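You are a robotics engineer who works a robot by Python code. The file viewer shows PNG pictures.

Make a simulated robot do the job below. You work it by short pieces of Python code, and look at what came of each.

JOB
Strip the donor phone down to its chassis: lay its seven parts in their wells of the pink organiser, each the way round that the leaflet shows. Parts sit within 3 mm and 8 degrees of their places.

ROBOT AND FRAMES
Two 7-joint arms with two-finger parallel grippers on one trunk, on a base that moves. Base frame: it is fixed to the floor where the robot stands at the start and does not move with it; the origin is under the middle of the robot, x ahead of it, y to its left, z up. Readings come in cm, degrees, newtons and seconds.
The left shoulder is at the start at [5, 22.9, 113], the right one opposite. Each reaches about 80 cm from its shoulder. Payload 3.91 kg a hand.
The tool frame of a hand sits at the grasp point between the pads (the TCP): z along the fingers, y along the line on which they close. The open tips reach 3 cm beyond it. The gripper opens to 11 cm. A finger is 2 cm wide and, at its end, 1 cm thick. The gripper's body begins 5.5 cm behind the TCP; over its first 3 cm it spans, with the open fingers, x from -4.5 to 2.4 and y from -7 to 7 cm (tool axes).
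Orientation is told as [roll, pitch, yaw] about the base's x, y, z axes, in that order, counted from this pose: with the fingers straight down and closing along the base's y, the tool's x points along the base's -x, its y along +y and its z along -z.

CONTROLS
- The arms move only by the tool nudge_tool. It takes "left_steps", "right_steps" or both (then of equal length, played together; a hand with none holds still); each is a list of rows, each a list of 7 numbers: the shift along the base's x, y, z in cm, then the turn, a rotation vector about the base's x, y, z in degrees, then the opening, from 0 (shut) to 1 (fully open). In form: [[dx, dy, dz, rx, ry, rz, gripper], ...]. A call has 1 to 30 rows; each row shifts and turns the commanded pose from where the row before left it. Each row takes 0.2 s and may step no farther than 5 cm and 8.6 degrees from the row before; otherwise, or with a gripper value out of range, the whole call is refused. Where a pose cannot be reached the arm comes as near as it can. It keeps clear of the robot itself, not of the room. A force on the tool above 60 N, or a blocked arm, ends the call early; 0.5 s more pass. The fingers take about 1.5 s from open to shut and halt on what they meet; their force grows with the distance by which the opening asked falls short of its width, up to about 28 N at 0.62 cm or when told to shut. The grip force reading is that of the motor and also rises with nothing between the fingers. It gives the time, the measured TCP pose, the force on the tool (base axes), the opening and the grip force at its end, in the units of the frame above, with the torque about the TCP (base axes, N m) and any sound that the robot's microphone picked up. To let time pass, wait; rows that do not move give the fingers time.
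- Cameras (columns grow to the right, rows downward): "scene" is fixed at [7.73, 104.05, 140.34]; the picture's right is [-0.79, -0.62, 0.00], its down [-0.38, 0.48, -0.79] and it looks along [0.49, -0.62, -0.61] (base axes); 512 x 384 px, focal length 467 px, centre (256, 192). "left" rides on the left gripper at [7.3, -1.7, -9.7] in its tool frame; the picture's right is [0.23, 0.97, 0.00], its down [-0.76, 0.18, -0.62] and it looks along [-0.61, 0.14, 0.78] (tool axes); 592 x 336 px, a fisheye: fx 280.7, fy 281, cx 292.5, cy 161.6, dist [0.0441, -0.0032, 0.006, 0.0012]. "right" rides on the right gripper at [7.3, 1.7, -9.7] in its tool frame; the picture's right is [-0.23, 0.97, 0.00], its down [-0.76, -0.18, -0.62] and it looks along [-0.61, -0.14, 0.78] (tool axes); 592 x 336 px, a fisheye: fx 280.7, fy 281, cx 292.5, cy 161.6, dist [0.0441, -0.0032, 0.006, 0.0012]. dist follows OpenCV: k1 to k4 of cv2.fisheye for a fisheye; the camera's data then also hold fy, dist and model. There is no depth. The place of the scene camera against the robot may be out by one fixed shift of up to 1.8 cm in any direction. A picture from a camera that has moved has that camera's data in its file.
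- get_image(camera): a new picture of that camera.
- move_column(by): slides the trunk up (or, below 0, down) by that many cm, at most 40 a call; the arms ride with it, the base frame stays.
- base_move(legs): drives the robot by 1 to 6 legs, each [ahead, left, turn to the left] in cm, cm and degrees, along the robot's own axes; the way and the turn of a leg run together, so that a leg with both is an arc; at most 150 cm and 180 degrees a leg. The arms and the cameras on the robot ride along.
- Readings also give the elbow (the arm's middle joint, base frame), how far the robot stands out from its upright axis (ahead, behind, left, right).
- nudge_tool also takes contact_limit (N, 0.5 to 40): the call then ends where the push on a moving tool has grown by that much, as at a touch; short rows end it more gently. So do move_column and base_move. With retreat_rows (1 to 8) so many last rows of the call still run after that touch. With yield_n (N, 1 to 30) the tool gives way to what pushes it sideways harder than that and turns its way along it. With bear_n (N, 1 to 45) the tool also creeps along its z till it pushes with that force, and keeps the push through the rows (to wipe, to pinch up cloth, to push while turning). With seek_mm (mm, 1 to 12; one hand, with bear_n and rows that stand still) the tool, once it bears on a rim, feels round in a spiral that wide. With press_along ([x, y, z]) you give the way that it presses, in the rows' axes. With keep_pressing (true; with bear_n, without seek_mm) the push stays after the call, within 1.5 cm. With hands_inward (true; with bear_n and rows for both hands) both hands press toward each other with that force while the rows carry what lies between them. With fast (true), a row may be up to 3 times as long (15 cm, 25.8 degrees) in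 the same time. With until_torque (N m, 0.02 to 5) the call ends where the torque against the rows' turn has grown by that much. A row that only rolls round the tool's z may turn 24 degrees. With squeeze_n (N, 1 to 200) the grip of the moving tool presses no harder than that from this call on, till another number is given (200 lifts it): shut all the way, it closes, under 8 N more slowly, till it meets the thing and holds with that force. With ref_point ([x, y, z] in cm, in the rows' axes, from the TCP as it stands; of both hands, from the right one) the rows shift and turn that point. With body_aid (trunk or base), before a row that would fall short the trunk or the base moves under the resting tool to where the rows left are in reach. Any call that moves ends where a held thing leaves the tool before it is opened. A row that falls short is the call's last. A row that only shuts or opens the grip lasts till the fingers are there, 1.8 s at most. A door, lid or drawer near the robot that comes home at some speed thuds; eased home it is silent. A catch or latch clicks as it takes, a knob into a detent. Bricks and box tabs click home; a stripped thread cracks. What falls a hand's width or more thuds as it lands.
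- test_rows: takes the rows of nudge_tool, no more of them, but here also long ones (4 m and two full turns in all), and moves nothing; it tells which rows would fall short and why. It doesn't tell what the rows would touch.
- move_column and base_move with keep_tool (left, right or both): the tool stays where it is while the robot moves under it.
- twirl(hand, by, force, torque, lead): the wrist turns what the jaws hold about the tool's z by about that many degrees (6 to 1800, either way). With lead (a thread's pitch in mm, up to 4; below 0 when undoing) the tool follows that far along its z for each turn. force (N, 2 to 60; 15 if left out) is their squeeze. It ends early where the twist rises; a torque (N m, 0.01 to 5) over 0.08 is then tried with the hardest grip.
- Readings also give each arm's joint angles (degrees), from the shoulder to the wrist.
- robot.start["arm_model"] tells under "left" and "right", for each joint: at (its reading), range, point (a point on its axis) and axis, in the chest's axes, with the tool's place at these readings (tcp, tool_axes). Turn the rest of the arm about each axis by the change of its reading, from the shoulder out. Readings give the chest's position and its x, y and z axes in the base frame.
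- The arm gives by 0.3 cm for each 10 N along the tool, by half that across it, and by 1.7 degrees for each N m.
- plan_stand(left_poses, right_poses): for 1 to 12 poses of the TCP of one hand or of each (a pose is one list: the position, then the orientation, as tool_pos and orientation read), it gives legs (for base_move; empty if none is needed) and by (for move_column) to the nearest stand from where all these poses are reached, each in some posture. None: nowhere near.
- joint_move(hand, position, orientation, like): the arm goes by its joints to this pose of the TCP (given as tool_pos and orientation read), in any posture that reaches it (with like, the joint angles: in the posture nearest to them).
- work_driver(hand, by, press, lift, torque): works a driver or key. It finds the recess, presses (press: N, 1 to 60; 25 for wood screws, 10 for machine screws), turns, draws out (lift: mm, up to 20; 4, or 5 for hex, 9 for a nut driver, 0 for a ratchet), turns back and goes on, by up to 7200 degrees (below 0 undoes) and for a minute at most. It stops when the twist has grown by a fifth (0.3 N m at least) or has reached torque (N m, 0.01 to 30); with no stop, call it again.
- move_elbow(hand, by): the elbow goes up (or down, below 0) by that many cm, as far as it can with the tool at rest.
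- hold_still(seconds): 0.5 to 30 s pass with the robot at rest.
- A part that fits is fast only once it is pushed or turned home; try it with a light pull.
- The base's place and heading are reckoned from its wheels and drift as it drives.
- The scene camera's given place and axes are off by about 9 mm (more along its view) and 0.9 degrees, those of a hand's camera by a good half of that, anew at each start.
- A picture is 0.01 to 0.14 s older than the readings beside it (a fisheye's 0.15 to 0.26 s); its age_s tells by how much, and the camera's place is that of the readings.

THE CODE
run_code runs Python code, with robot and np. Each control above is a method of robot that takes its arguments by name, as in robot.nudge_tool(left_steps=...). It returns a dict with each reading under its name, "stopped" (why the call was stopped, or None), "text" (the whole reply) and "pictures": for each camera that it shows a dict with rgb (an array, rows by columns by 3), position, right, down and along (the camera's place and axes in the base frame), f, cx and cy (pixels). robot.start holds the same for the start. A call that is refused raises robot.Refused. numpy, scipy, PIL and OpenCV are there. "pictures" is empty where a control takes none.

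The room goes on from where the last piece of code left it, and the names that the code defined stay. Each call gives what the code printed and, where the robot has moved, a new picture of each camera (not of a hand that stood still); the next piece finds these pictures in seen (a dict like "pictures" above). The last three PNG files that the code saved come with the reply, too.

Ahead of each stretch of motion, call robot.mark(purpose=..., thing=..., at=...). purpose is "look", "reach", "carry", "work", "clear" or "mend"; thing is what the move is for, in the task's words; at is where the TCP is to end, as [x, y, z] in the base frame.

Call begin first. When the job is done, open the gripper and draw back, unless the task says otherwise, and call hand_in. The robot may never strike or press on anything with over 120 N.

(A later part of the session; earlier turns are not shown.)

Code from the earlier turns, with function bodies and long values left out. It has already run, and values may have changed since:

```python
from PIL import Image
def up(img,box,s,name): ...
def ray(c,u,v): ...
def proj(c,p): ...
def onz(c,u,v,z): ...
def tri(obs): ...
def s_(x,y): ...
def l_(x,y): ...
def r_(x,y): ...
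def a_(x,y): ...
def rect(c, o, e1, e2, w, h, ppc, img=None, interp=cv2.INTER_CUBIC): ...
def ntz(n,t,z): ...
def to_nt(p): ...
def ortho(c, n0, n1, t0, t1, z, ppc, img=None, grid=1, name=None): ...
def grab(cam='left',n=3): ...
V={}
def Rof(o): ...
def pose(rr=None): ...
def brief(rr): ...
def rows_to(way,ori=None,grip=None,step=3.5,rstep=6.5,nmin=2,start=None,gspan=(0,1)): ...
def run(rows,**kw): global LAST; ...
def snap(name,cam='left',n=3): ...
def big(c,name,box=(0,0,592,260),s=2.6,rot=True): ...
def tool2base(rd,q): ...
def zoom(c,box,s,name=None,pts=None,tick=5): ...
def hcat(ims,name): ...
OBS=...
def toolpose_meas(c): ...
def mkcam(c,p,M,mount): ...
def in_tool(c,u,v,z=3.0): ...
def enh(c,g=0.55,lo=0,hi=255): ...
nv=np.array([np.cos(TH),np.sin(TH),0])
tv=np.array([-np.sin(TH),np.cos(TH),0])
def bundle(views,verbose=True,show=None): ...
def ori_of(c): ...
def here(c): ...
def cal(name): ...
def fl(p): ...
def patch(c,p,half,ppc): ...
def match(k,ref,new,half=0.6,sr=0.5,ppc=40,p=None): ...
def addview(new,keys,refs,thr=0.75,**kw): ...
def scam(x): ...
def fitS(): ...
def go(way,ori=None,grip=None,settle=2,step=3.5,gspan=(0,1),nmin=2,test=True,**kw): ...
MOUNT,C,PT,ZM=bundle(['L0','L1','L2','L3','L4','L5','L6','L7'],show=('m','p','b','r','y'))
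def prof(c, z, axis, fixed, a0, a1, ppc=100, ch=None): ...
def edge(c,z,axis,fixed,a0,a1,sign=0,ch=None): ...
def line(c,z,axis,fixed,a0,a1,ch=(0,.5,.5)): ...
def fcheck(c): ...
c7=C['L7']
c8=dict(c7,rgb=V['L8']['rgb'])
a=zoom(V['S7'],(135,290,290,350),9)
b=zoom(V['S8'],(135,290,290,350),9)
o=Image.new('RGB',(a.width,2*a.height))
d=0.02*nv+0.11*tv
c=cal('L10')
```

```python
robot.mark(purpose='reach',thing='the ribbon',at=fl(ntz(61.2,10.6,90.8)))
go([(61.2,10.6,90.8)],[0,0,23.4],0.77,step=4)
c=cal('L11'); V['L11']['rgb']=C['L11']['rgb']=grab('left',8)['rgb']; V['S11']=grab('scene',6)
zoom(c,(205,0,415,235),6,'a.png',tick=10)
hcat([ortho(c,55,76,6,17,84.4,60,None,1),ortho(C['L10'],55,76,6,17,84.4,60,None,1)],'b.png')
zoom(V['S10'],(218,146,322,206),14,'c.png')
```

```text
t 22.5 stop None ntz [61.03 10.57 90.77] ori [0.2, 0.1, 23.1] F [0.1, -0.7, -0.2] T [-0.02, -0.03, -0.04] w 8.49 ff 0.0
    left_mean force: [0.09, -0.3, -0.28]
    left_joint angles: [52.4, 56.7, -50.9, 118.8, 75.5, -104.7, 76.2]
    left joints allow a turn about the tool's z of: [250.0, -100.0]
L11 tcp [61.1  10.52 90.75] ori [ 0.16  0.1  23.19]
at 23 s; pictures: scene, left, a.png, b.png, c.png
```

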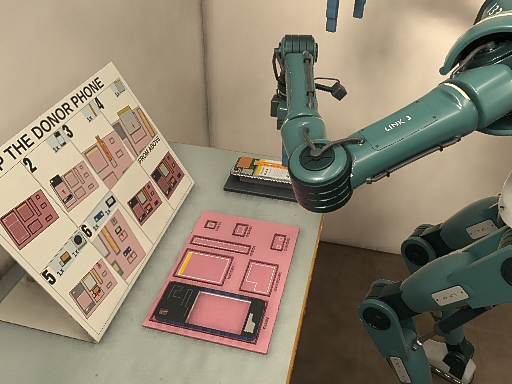

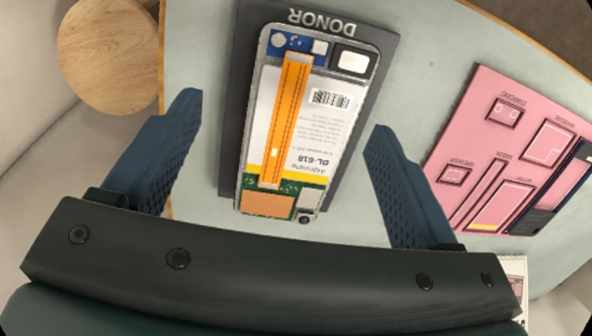

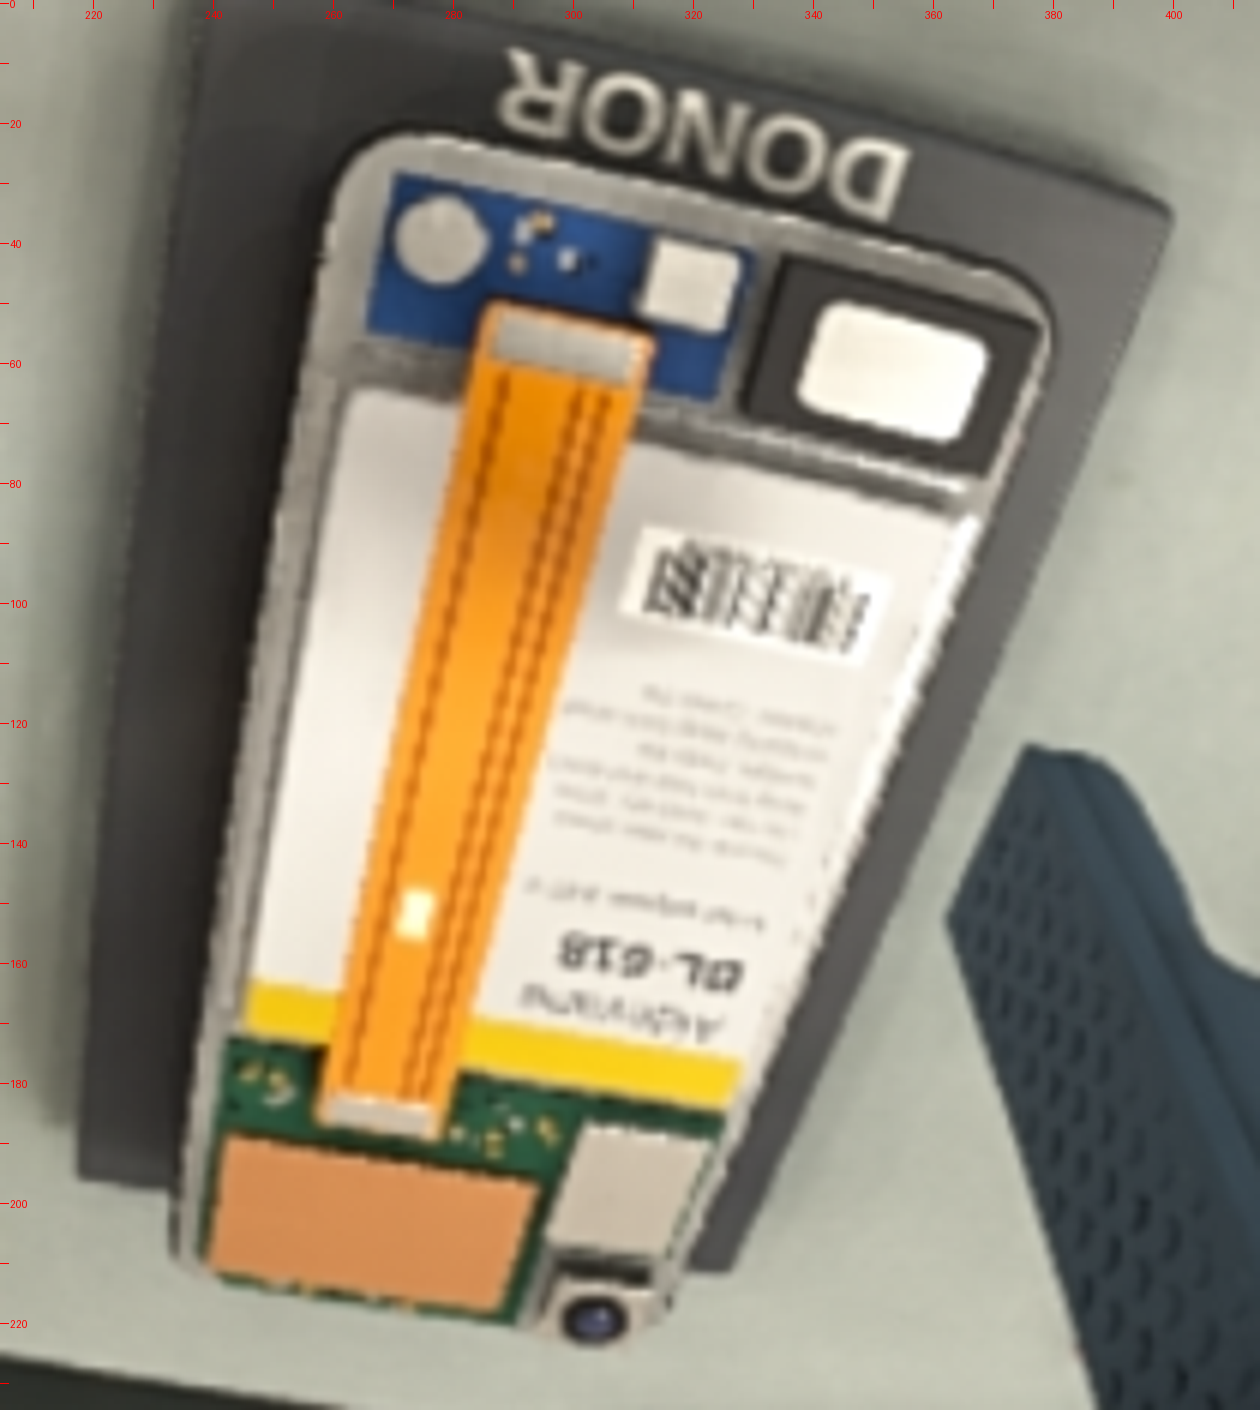

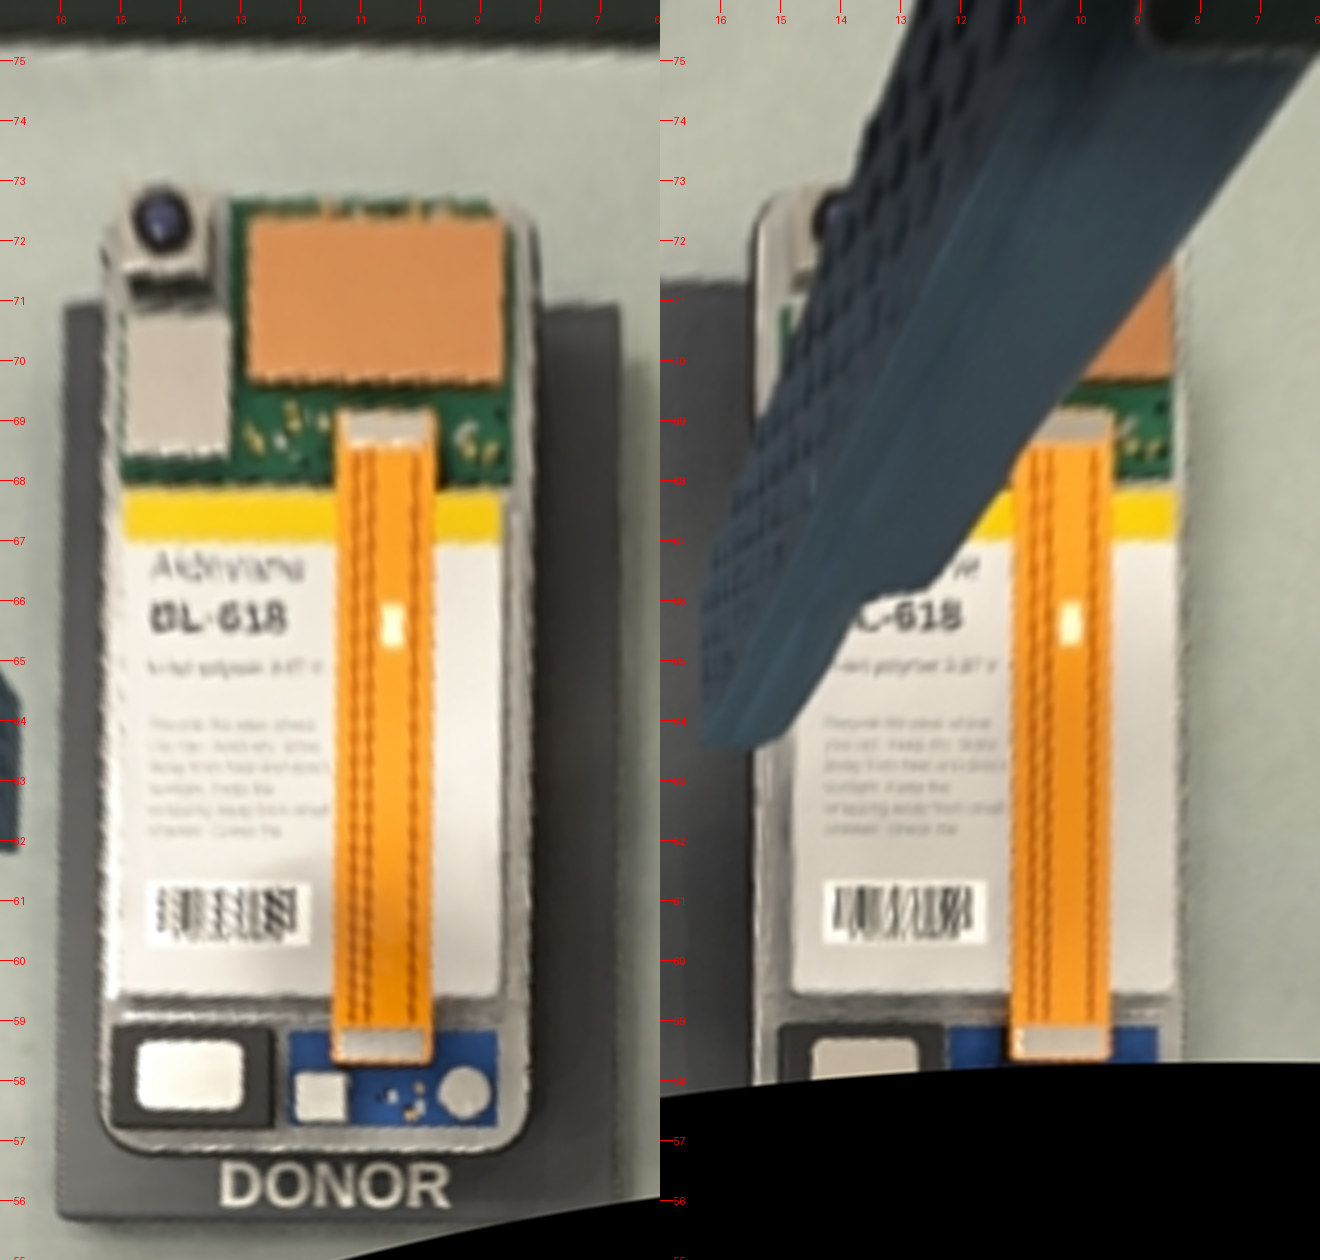

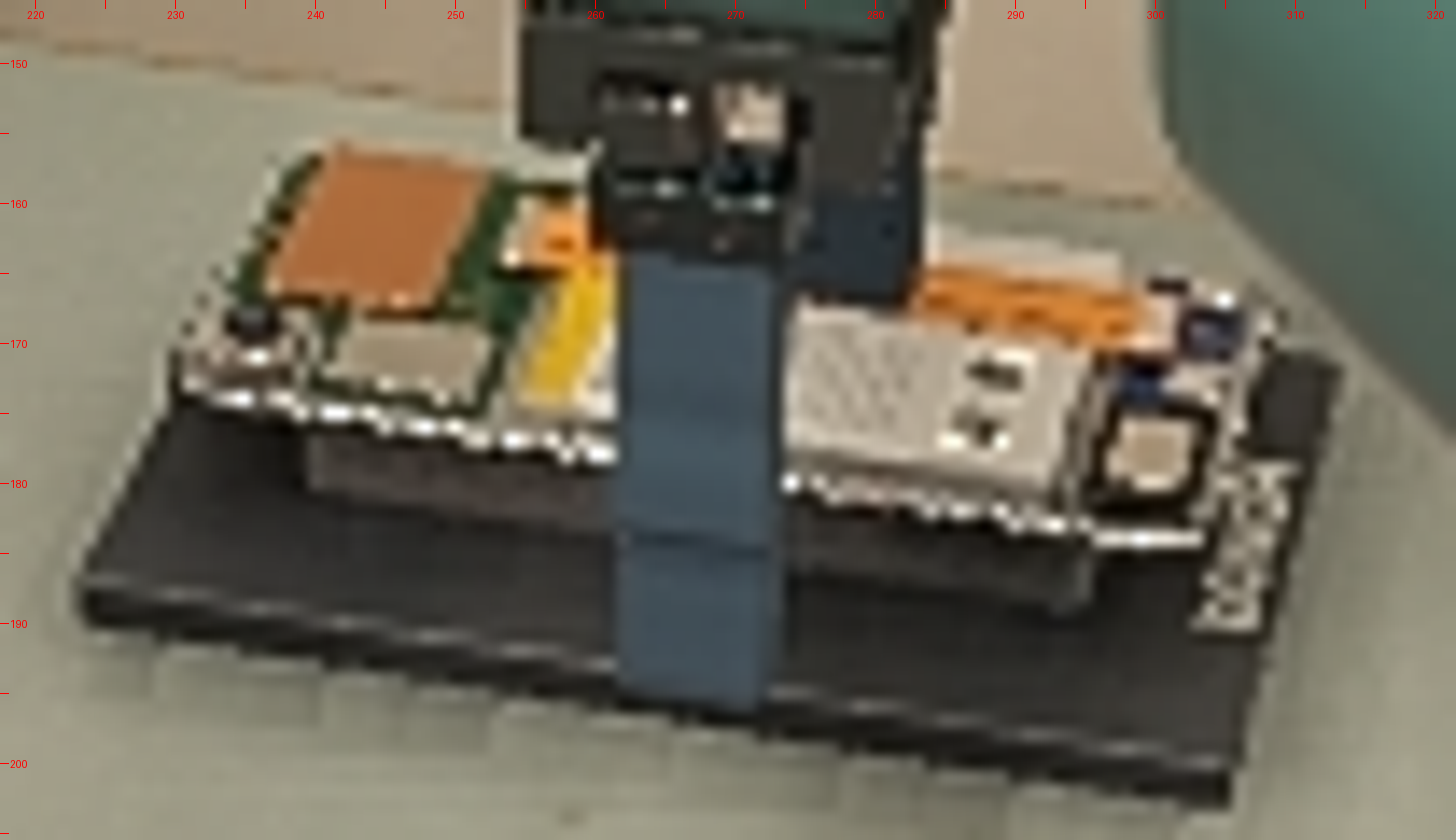

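```python
mk=['m_chO','m_chS','m_notch','m_mbNR','m_mbNL','m_bNR','m_bNL','m_rNL','m_rNR','m_mbFL','m_cam','m_bFR','m_spkNL']
OBS['m_mbFL']={}; 
for k,(n,t) in {'m_mbFL':(62.53,41.08),'m_mbFR':(62.53,36.85),'m_spkFR':(67.45,27.9),'m_spkNR':(66.4,27.9)}.items():
    PT[k]=ntz(n,t,ZM)
addview('L10',['m_chO','m_chS','m_notch','m_mbNR','m_mbNL','m_bNR','spot1','b_bar','r_mark','yFR'],['L2','L1'],half=0.5)
addview('L11',['m_chO','m_chS','m_notch','m_mbNR','m_bNR','spot1','spot2','b_bar','b_618','r_mark'],['L2','L1'],half=0.5)
addview('L10',['m_rNL','m_rNR','m_bNL'],['L6'],half=0.35,sr=0.3); addview('L11',['m_rNL','m_rNR','m_bFR'],['L6'],half=0.35,sr=0.3)
new={'r_plugN':(58.62,10.65,84.6),'r_plugF':(68.8,10.3,84.6),'b_NR':(59.4,8.7,84.4),'b_txt':(63.0,13.0,84.4),'b_yR':(67.4,8.7,84.4),'k_cuNR':(69.65,8.65,84.2),'k_smd':(68.7,9.1,84.1),'k_spk':(58.65,13.0,84.3),'k_spk2':(58.65,14.7,84.3),'k_ch':(58.85,8.75,84.0),'k_ch2':(58.85,12.15,84.0)}
for k,q in new.items():
    p=onz(C['L11'],*proj(C['L11'],ntz(q[0],q[1],84.4)),q[2]); PT[k]=p; OBS[k]={'L11':tuple(proj(C['L11'],p))}
addview('L10',list(new),['L11'],half=0.3,sr=0.45,thr=0.6)
addview('L5',['r_plugF','b_txt','k_smd','b_yR'],['L11'],half=0.35,sr=0.45,thr=0.6)
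addview('L3',['b_txt'],['L11'],half=0.6,sr=0.45,thr=0.5)
VIEWS=['L0','L1','L2','L3','L4','L5','L6','L7','L10','L11']
MOUNT,C2,PT2,ZM=bundle(VIEWS,show=('b','r','k','y','l','s')); C.update(C2); PT.update(PT2)
```

```text
m_chS [422.9  57.8] 0.84 [-1.4 -0.6]
m_notch [496.1 109.3] 0.94 [-0.2 -0. ]
m_mbNR [474.3  74. ] 0.97 [-2.  -0.4]
m_mbNL [519.   93.7] 0.97 [-0.4 -0.1]
m_bNR [433.9 152. ] 0.95 [-1.2 -0.6]
spot1 [251.1  98.7] 0.95 [-1.   0.2]
b_bar [153.2  41.6] 0.83 [-3.1  0.4]
r_mark [121.1 103.9] 0.98 [-1.7  0.3]
m_chS [513.5 113.1] 0.8 [-0.2 -0.4]
m_notch [553.  148.7] 0.98 [0.5 0.3]
m_mbNR [545.1 123.9] 0.98 [0.4 0.2]
m_bNR [504.1 183.5] 0.99 [0.3 0.1]
spot2 [430.7  63.4] 0.99 [ 0.3 -0.1]
b_bar [330.3  98.1] 0.86 [0.3 0.2]
b_618 [310.6 158.7] 0.91 [ 0.1 -0.2]
r_mark [274.1 151.8] 0.97 [ 0.3 -0.1]
m_rNL [423.6 125.9] 0.91 [-1.1  0. ]
m_rNR [412.  122.6] 0.94 [-1.6 -0.3]
m_rNL [502.2 163.9] 0.92 [0.5 0.2]
m_rNR [495.3 161.7] 0.95 [ 0.6 -0.2]
r_plugN [120.6   7.7] 0.8 [1.  2.5]
b_NR [91.9 17.8] 0.83 [-4.  1.]
b_txt [151.6  74.8] 0.96 [-3.5 -0. ]
b_yR [104.2 122. ] 0.9 [-3.3 -0.5]
k_cuNR [111.2 146.7] 0.84 [-1.7  0.3]
k_smd [113.8 138. ] 0.82 [-2.7  0.2]
k_spk [151.7   8.8] 0.98 [-5.1  0.1]
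k_spk2 [178.6  11.1] 0.98 [-4.9 -0.1]
k_ch [96.1  9.5] 0.93 [-3.6  0.4]
k_ch2 [142.2  11.5] 0.82 [-4.8 -0.1]
b_txt [322.9  64.3] 0.93 [ 0.1 -0.6]
k_smd [235.6 141.2] 0.93 [-0.3  0. ]
b_yR [230.6 121.7] 0.9 [-0.5  0.5]
b_txt [326.2  77.6] 0.92 [-0.4 -0.5]
cost 78.3 mount [-0.07  0.23  0.13 -0.43  0.22  0.48] +- [0.07 0.03 0.12 0.07 0.09 0.07] mat z 81.09 gaps [('L1', 10.99, np.float64(11.75)), ('L2', 9.38, np.float64(10.43)), ('L3', 9.1, np.float64(9.71))]
L0 [ 43.28  27.95 103.73] [-0.04 -0.08 -0.02  0.06  0.06  0.12]
L1 [ 58.15  30.4  103.77] [-0.04 -0.07  0.11 -0.06 -0.    0.08]
L2 [62.   11.57 94.1 ] [-0.02  0.06  0.05  0.21  0.13  0.02]
L3 [65.95 11.79 86.92] [-0.01  0.03  0.02  0.02  0.01  0.01]
L4 [65.96 11.78 86.52] [ 0.05 -0.01 -0.   -0.02 -0.05  0.02]
L5 [65.92 11.77 88.87] [ 0.04 -0.03 -0.22 -0.11 -0.03 -0.04]
L6 [67.24 48.83 85.72] [-0.03  0.01  0.02 -0.01 -0.04 -0.07]
L7 [67.28 48.56 84.03] [ 0.03 -0.08 -0.06  0.06  0.01 -0.12]
L10 [62.6  21.89 91.37] [-0.06  0.07  0.01  0.03  0.01 -0.05]
L11 [61.13 10.51 90.75] [ 0.03  0.    0.   -0.06 -0.03  0.03]
sA [57.28 14.64 84.84] 0.1
sB [58.63 14.63 84.81] 0.5
sC [58.56 11.15 84.97] 0.2
sD [58.06 11.16 84.89] 0.3
lens [71.91 14.15 84.77] 0.3
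yFL [67.58 14.86 84.69] 0.3
yFR [67.53  8.64 84.76] 0.3
standNL [56.06 17.25 81.52] 0.2
spot1 [65.59 19.47 80.44] 0.3
spot2 [57.5  21.   80.49] 0.2
b_bar [60.65 13.08 84.62] 0.2
b_618 [65.47 13.07 84.65] 0.1
b_NL [59.4  14.94 84.34] 0.0
r_mark [65.37 10.43 84.69] 0.2
r_plugN [58.7  10.64 84.33] 0.4
b_NR [59.35  8.69 84.7 ] 0.2
b_txt [62.9  12.93 84.61] 0.2
b_yR [67.2   8.69 84.7 ] 0.5
k_cuNR [69.78  8.63 84.31] 0.0
k_smd [68.79  9.09 84.35] 0.2
k_spk [58.62 12.93 84.62] 0.0
k_spk2 [58.62 14.62 84.57] 0.1
k_ch [58.92  8.73 84.26] 0.1
k_ch2 [58.9  12.15 84.32] 0.2
at 23 s; pictures: none, as the robot has not moved
```

```python
z=84.65
for v in ['L11','L10','L5','L4','L3','L2']:
    c=C[v]
    out=[]
    for rng in [(60,61.5),(62.5,64),(65.5,66.5)]:
        out.append((edge(c,z,'t',rng,11.0,11.7,1,ch=(0,0,1)),edge(c,z,'t',rng,9.3,10.1,-1,ch=(0,0,1)),line(c,z,'t',rng,9.85,10.3,ch=(0,-1,0)),line(c,z,'t',rng,10.6,10.93,ch=(0,-1,0))))
    print(v,out,'yellow R',edge(c,z,'t',(66.95,67.45),8.3,9.0,1,ch=(1,0,-1)),'bar',edge(c,z,'t',(60.5,61),11.7,12.3,-1),edge(c,z,'t',(60.5,61),13.95,14.35,1))
hcat([ortho(C['L11'],57,70.5,8,13,z,85,None,1),ortho(C['L10'],57,70.5,8,13,z,85,None,1),ortho(C['L5'],57,70.5,8,13,z,85,None,1)],'a.png')
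zoom(V['L10'],(85,0,165,160),8,'b.png')
```

```text
L11 [(11.37, 9.78, 10.09, 10.81), (11.35, 9.75, 10.07, 10.8), (11.33, 9.74, 10.05, 10.78)] yellow R 8.66 bar 11.99 14.27
L10 [(11.38, 9.76, 10.06, 10.79), (11.37, 9.74, 10.04, 10.77), (11.35, 9.73, 10.02, 10.76)] yellow R 8.68 bar 12.02 14.27
L5 [(11.35, 9.76, 10.07, 10.8), (11.33, 9.75, 10.06, 10.78), (11.32, 9.72, 10.04, 10.77)] yellow R 8.65 bar 11.99 14.25
L4 [(11.36, 9.77, 10.08, 10.81), (11.34, 9.76, 10.06, 10.79), (11.34, 9.74, 10.05, 10.78)] yellow R 8.66 bar 12.0 14.24
L3 [(11.36, 9.78, 10.08, 10.81), (11.35, 9.76, 10.07, 10.8), (11.34, 9.74, 10.05, 10.78)] yellow R 8.65 bar 12.0 14.25
L2 [(11.36, 9.78, 10.08, 10.81), (11.35, 9.76, 10.07, 10.8), (11.34, 9.74, 10.05, 10.78)] yellow R 8.65 bar 12.0 14.27
at 23 s; pictures: a.png, b.png
```

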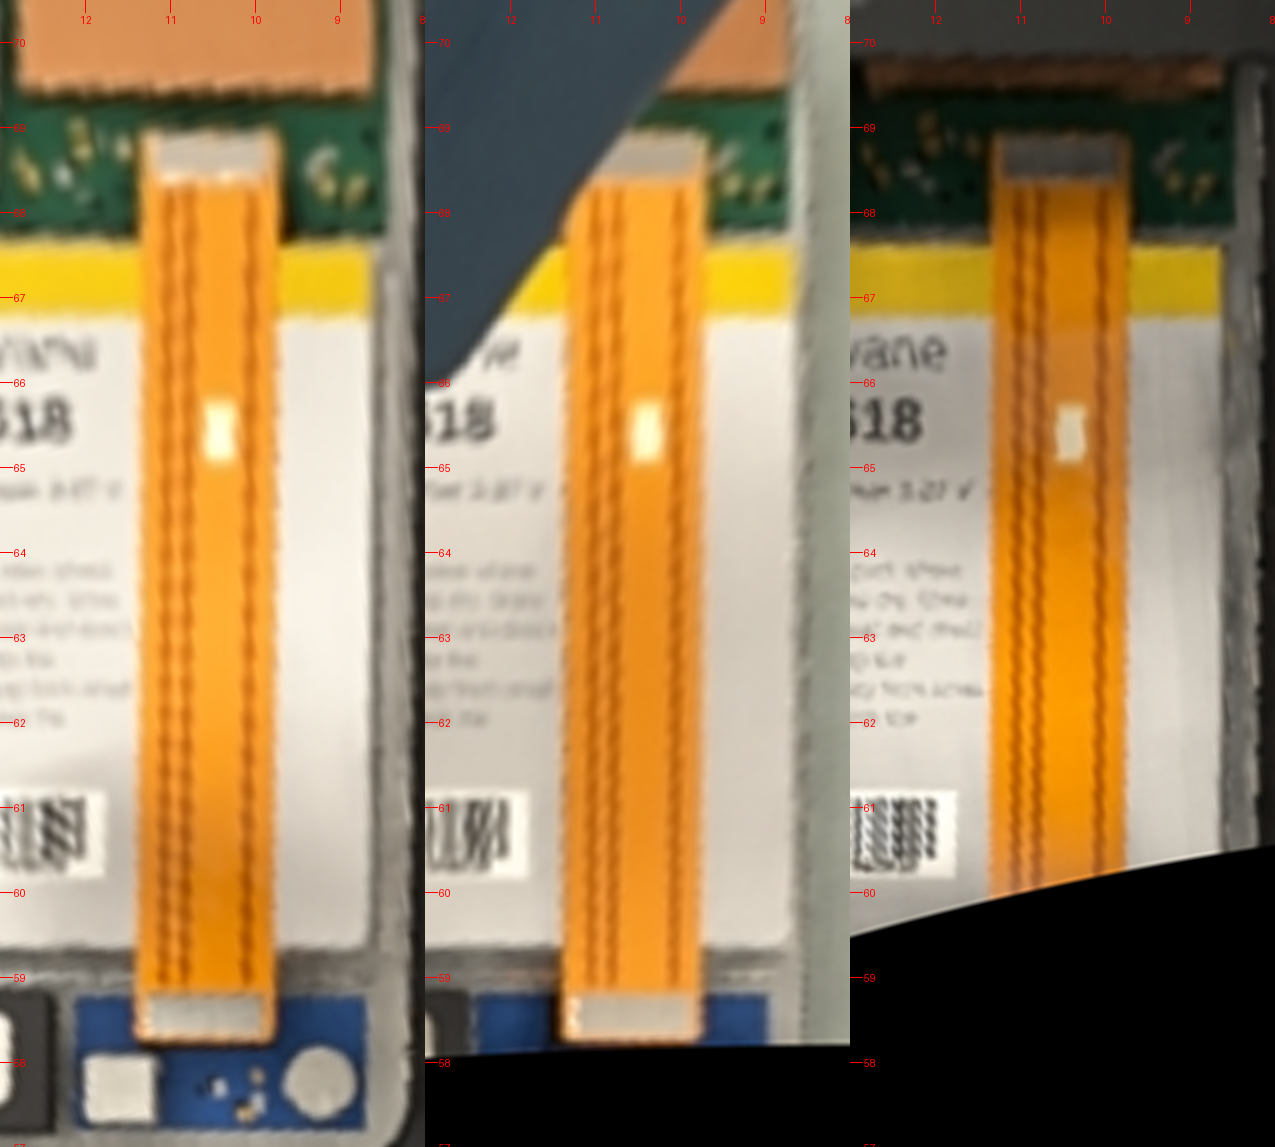

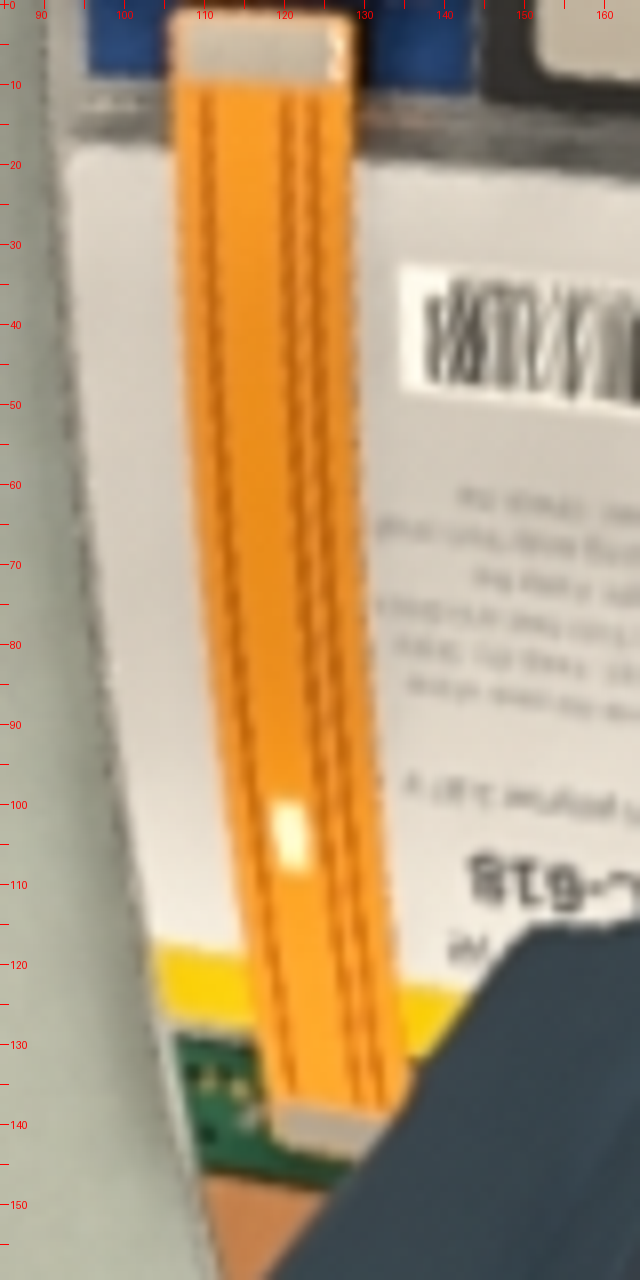

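```python
robot.mark(purpose='reach',thing='the ribbon',at=fl(ntz(63.8,10.6,87.3)))
go([(63.3,10.6,89.0),(63.8,10.6,87.75)],[0,0,23.1],0.23,step=1.0,gspan=(0,0.6),settle=3)
c=cal('L12')
zoom(c,(220,60,360,200),8,'a.png')
ortho(c,58,72,6,15,84.65,80,None,1,'b.png')
```

```text
t 24.8 stop None ntz [63.9  10.56 87.57] ori [0.3, -0.1, 23.3] F [0.6, -0.2, 1.3] T [0.02, 0.0, 0.0] w 3.17 ff 0.0
    left_mean force: [0.17, 0.11, -0.09]
    left_joint angles: [50.6, 55.2, -52.7, 112.1, 71.1, -100.9, 70.8]
    left joints allow a turn about the tool's z of: [240.0, -100.0]
L12 tcp [63.88 10.48 87.66] ori [ 3.20e-01 -1.00e-02  2.33e+01]
at 25 s; pictures: scene, left, a.png, b.png
```

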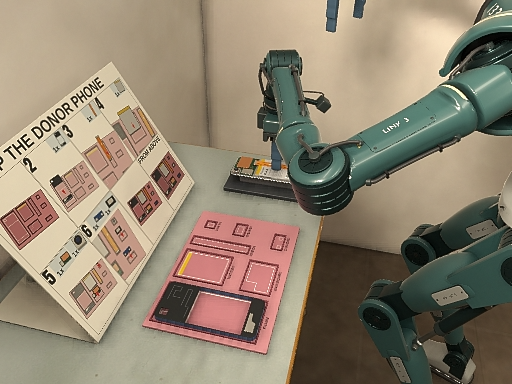

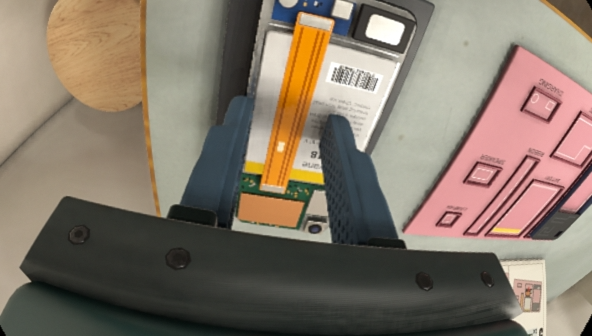

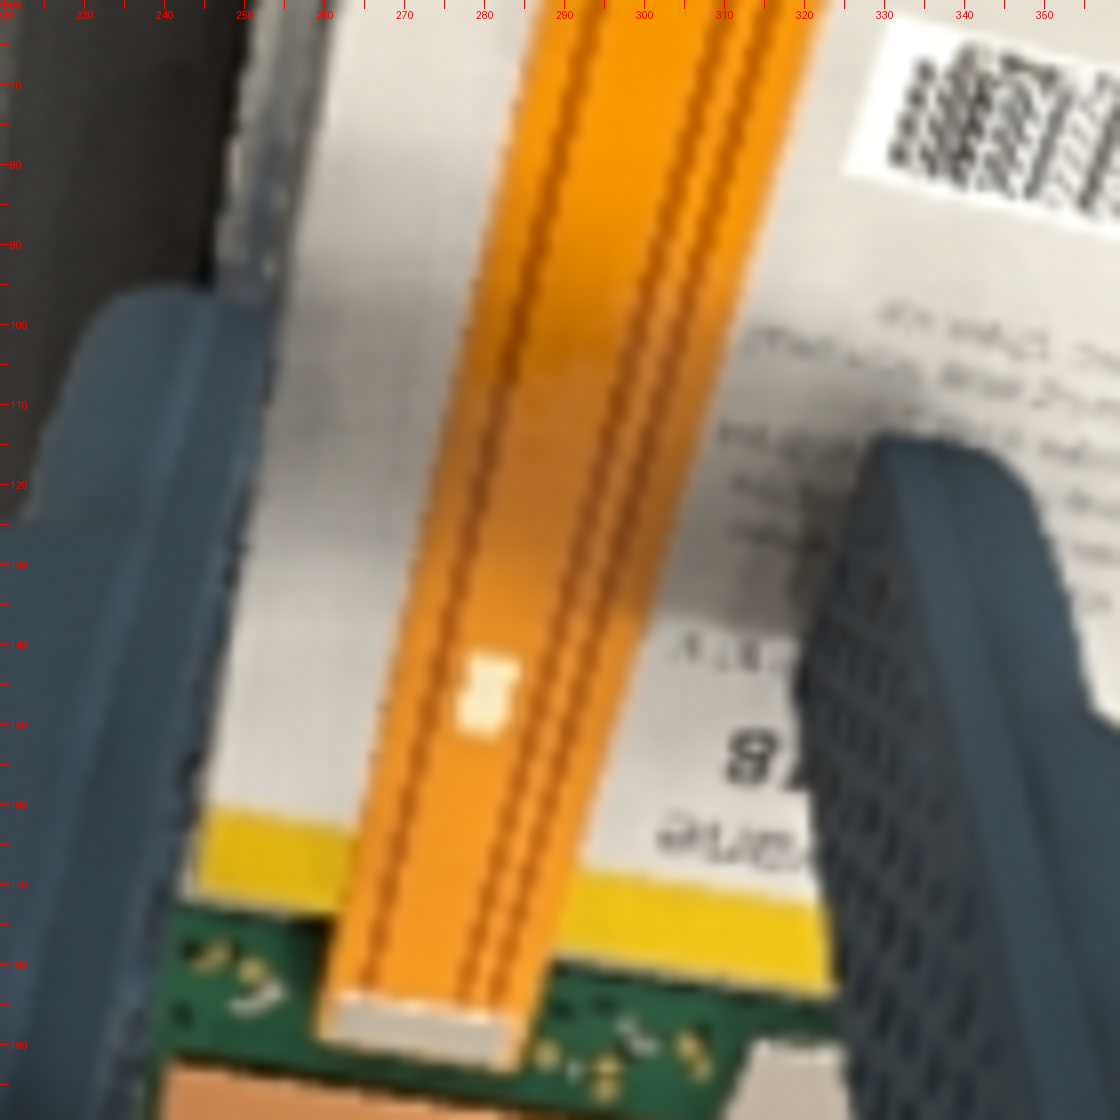

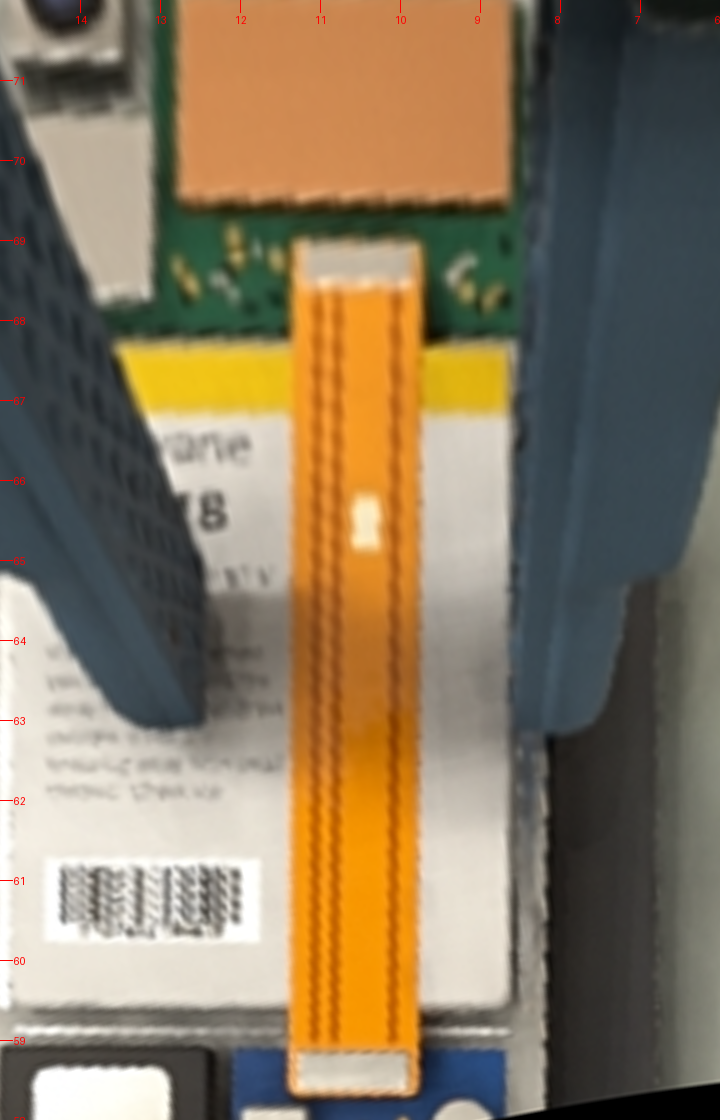

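```python
d=0.08*tv; rv=-0.25*nv
run([[d[0],d[1],-0.08,rv[0],rv[1],0,0.2],[0,0,-0.07,0,0,0,0.2],[0,0,0,0,0,0,0.2]])
run([[0,0,0,0,0,0,0.2]]*5,bear_n=3,keep_pressing=True)
c=cal('L13')
ortho(c,58,72,6,15,84.65,80,None,1,'b.png')
```

```text
t 25.8 stop None ntz [63.82 10.56 87.52] ori [-0.3, -0.1, 23.2] F [0.0, -0.6, -0.4] T [0.0, 0.03, -0.02] w 2.21 ff 0.1
    left_joint angles: [50.2, 55.6, -52.5, 112.1, 71.2, -100.1, 70.4]
    left joints allow a turn about the tool's z of: [240.0, -110.0]
t 27.0 stop None ntz [63.84 10.66 87.25] ori [-0.2, -0.1, 23.2] F [-0.4, 0.4, 4.0] T [0.06, 0.08, -0.01] w 2.22 ff 0.3
    left_mean force: [0.13, 0.11, 1.08]
    left_still pressing with: 3
    left_joint angles: [49.8, 55.5, -52.7, 111.9, 70.8, -99.8, 70.3]
    left joints allow a turn about the tool's z of: [240.0, -110.0]
L13 tcp [63.83 10.63 87.22] ori [-0.2  -0.13 23.2 ]
at 27 s; pictures: scene, left, b.png
```

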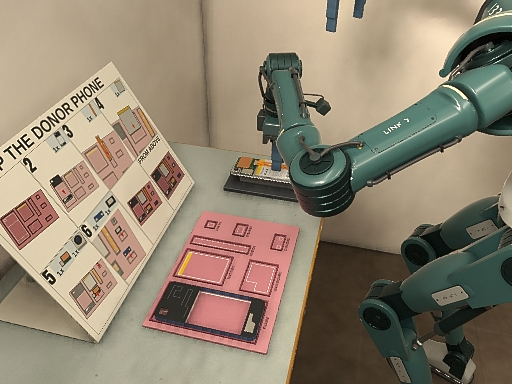

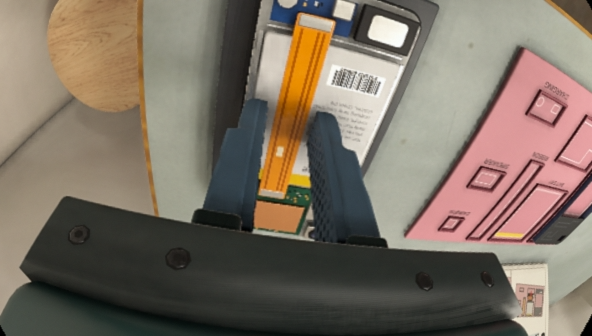

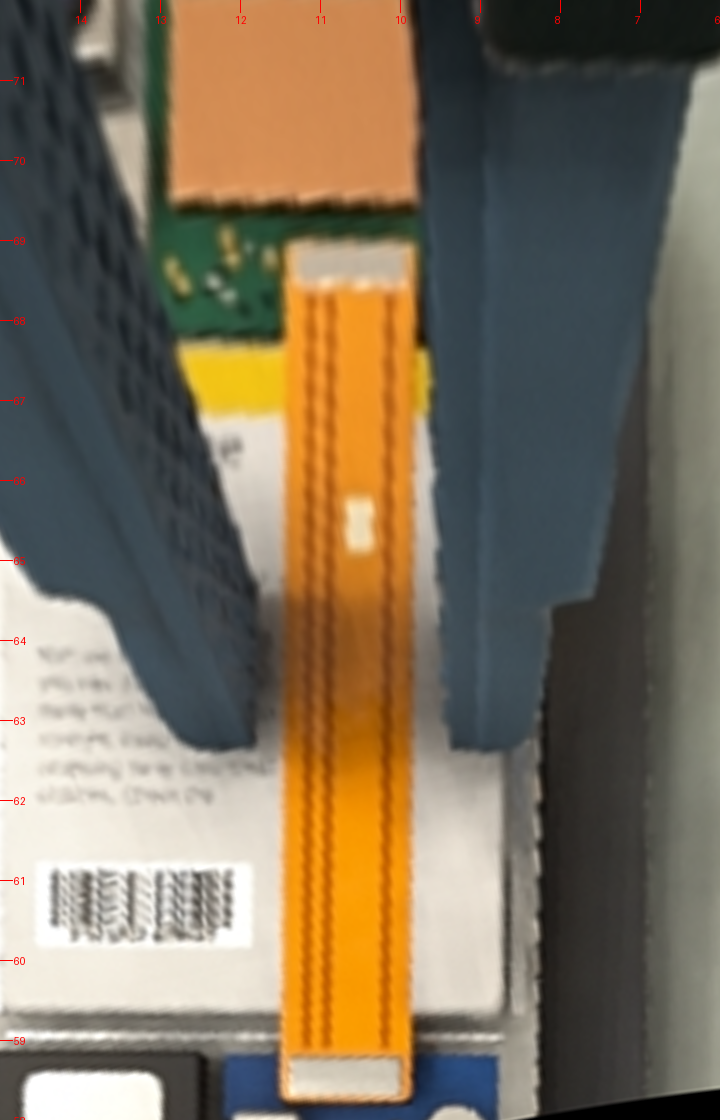

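```python
d=0.04*tv
robot.mark(purpose='reach',thing='the ribbon',at=fl(ntz(63.8,10.6,87.25)))
run([[d[0],d[1],0,0,0,0,0.2],[0,0,0,0,0,0,0.0],[0,0,0,0,0,0,0.0],[0,0,0,0,0,0,0.0]],bear_n=3,squeeze_n=9)
c=cal('L14')
ortho(c,58,72,6,15,84.65,80,None,1,'b.png')
```

```text
t 28.6 stop None ntz [64.01 10.75 87.08] ori [-0.1, 0.2, 23.2] F [0.1, 1.2, 2.8] T [0.03, -0.02, 0.03] w 1.55 ff 8.1
    left_mean force: [-0.08, 0.8, 2.43]
    left_joint angles: [49.9, 55.4, -52.7, 111.8, 70.9, -100.0, 70.2]
    left joints allow a turn about the tool's z of: [240.0, -110.0]
L14 tcp [63.94 10.72 87.17] ori [-2.00e-02  1.40e-01  2.32e+01]
at 29 s; pictures: scene, left, b.png
```

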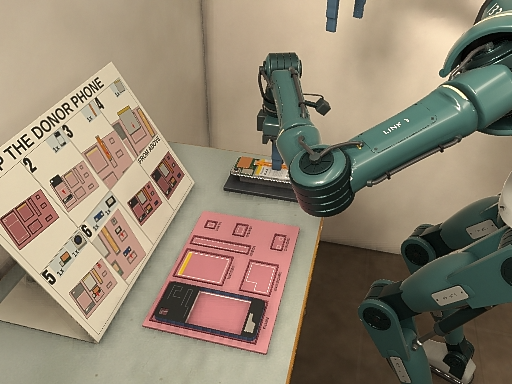

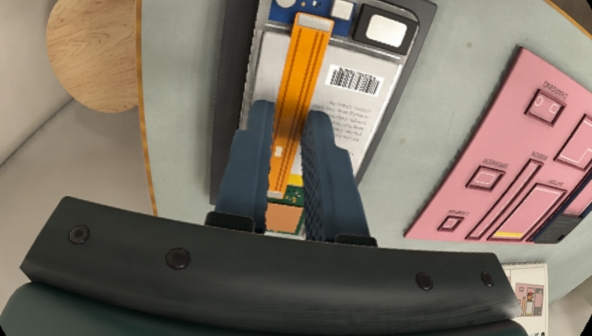

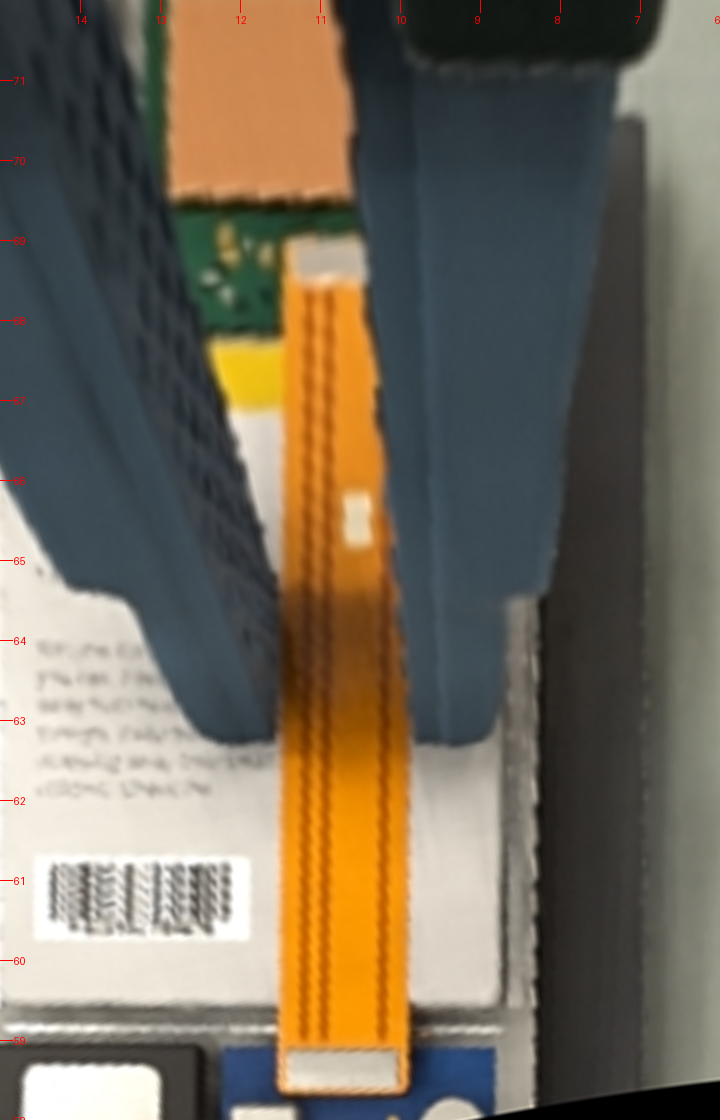

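```python
robot.mark(purpose='carry',thing='the ribbon',at=fl(ntz(63.9,10.65,89)))
run([[0,0,0.15,0,0,0,0],[0,0,0.15,0,0,0,0],[0,0,0.2,0,0,0,0],[0,0,0.3,0,0,0,0],[0,0,0.5,0,0,0,0],[0,0,0.5,0,0,0,0],[0]*7],contact_limit=15)
c=cal('L15'); V['S15']=grab('scene',4)
hcat([ortho(C['L14'],57,72,6,15,84.7,70,None,1),ortho(c,57,72,6,15,84.7+c['tp'][2]-87.25,70,None,1)],'b.png')
zoom(V['S15'],(218,136,322,206),12,'c.png')
```

```text
t 29.9 stop stopped in row 5 (left hand): the held thing left the tool; the commanded pose is now the measured one ntz [63.82 10.71 87.48] ori [-0.1, 0.2, 23.2] F [-0.1, -0.2, 1.0] T [0.03, 0.01, 0.0] w 0.0 ff 20.9
    left_joint angles: [50.1, 55.5, -52.5, 111.9, 71.2, -100.4, 70.3]
    left joints allow a turn about the tool's z of: [240.0, -110.0]
    stopped in row 5 (left hand): the held thing left the tool; the commanded pose is now the measured one
L15 tcp [63.85 10.73 87.48] ori [-0.03  0.14 23.24]
at 30 s; pictures: scene, left, b.png, c.png
```

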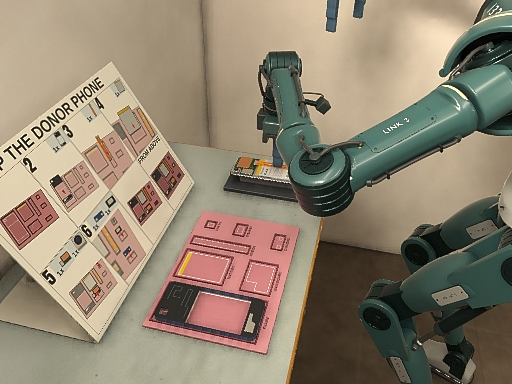

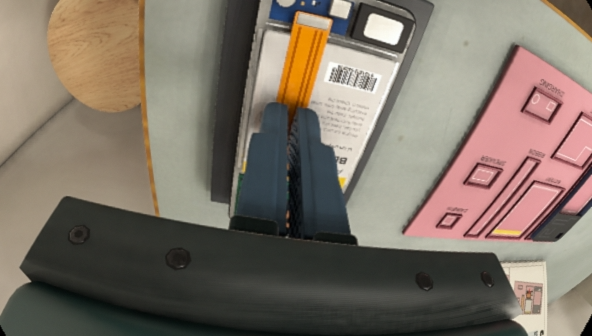

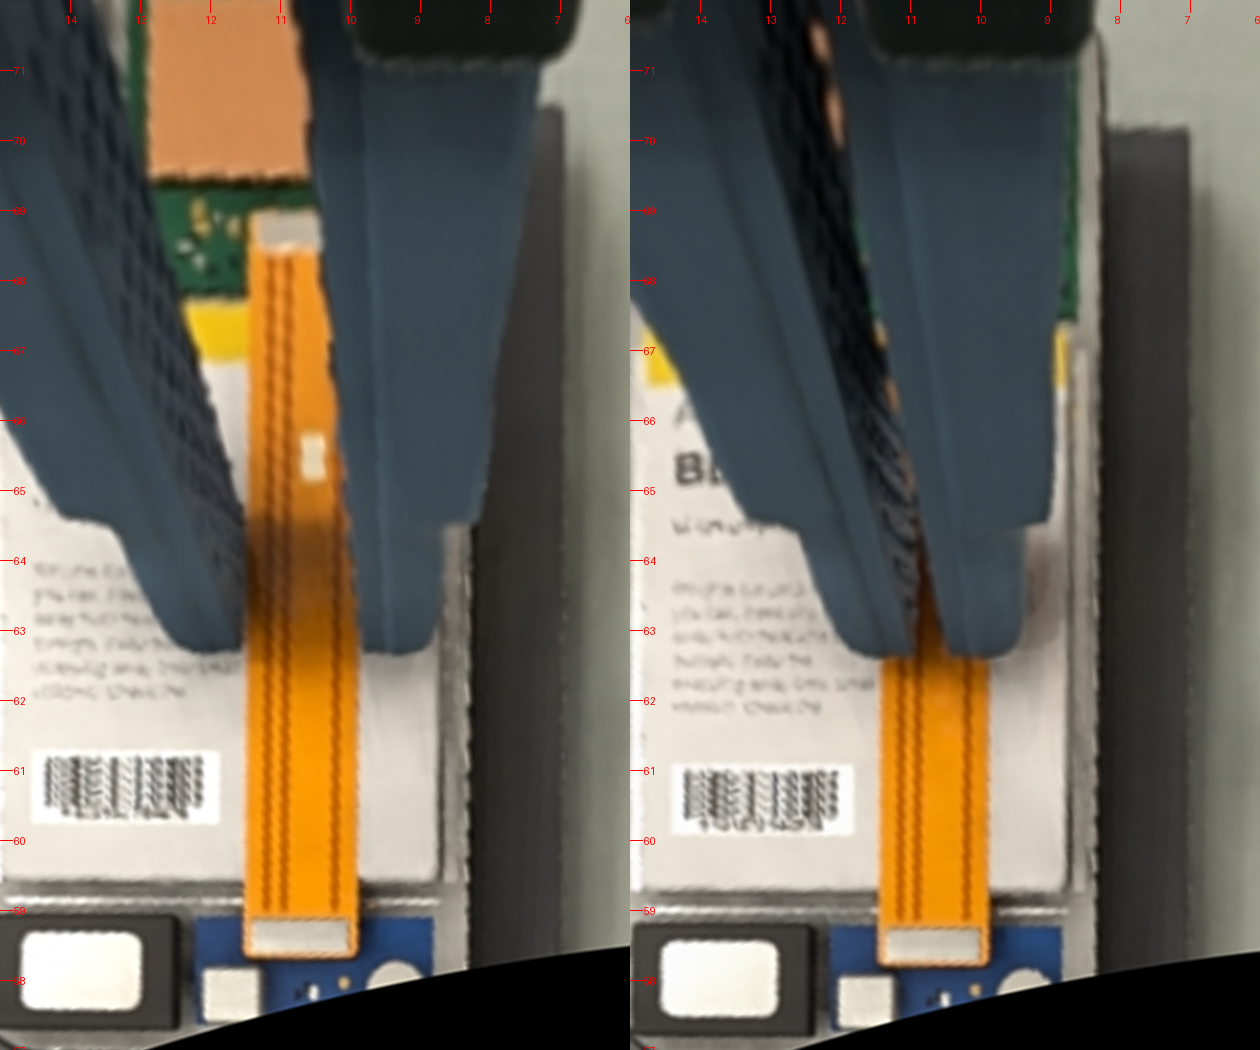

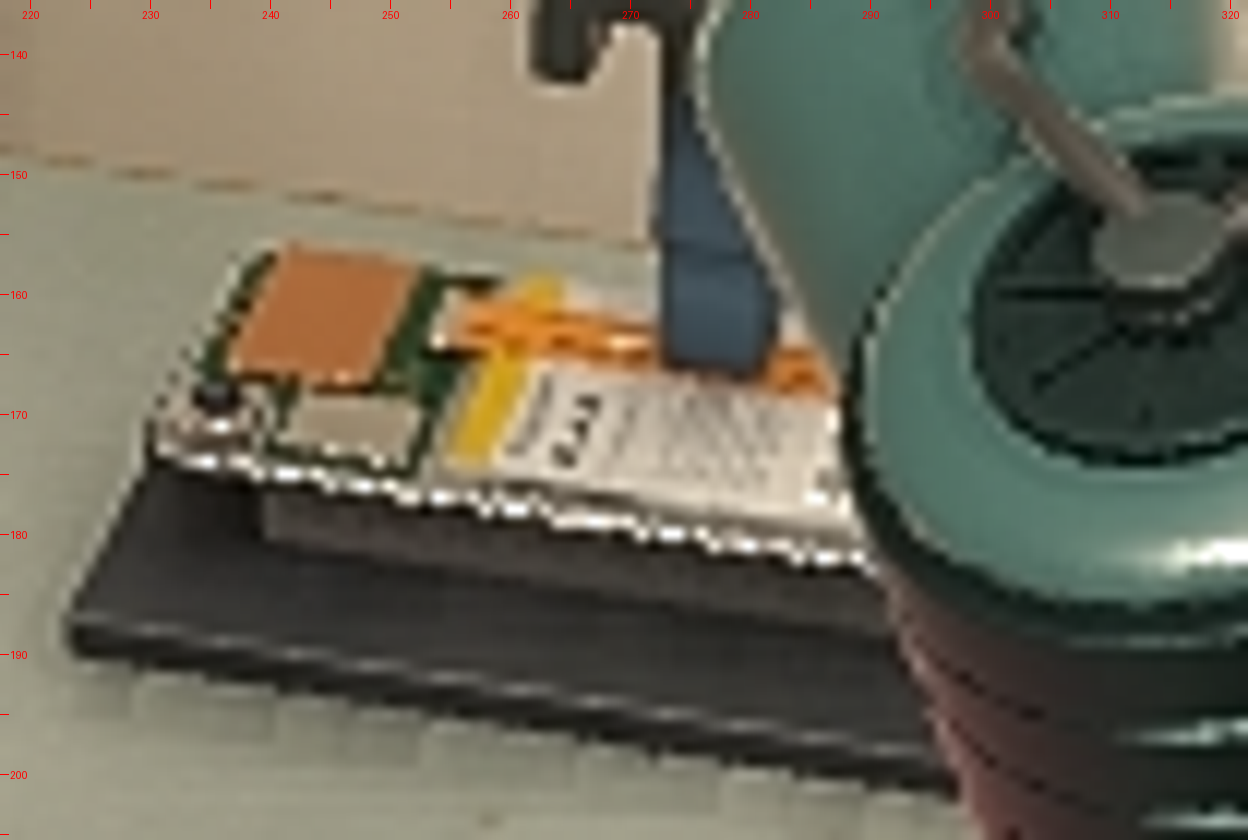

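```python
CMD=[ntz(63.84,10.70,87.48),Rof([-0.05,0.15,23.22])]
robot.mark(purpose='mend',thing='the ribbon',at=fl(ntz(69.0,10.58,87.05)))
go([(65.0,10.66,88.0),(68.2,10.6,88.0),(69.0,10.58,87.55)],[0,0,23.1],0.205,step=1.6,gspan=(0,0.5),settle=3)
c=cal('L16')
ortho(c,63,75,6,16,84.65,80,None,1,'b.png')
```

```text
t 31.6 stop None ntz [68.82 10.6  87.66] ori [-0.1, 0.2, 23.1] F [-0.9, -0.2, 0.5] T [-0.01, 0.02, 0.0] w 2.31 ff 0.0
    left_mean force: [0.01, 0.18, -0.32]
    left_joint angles: [54.0, 51.5, -52.6, 100.2, 70.0, -100.8, 62.3]
    left joints allow a turn about the tool's z of: [230.0, -110.0]
L16 tcp [68.82 10.5  87.7 ] ori [-0.06  0.13 23.19]
at 32 s; pictures: scene, left, b.png
```

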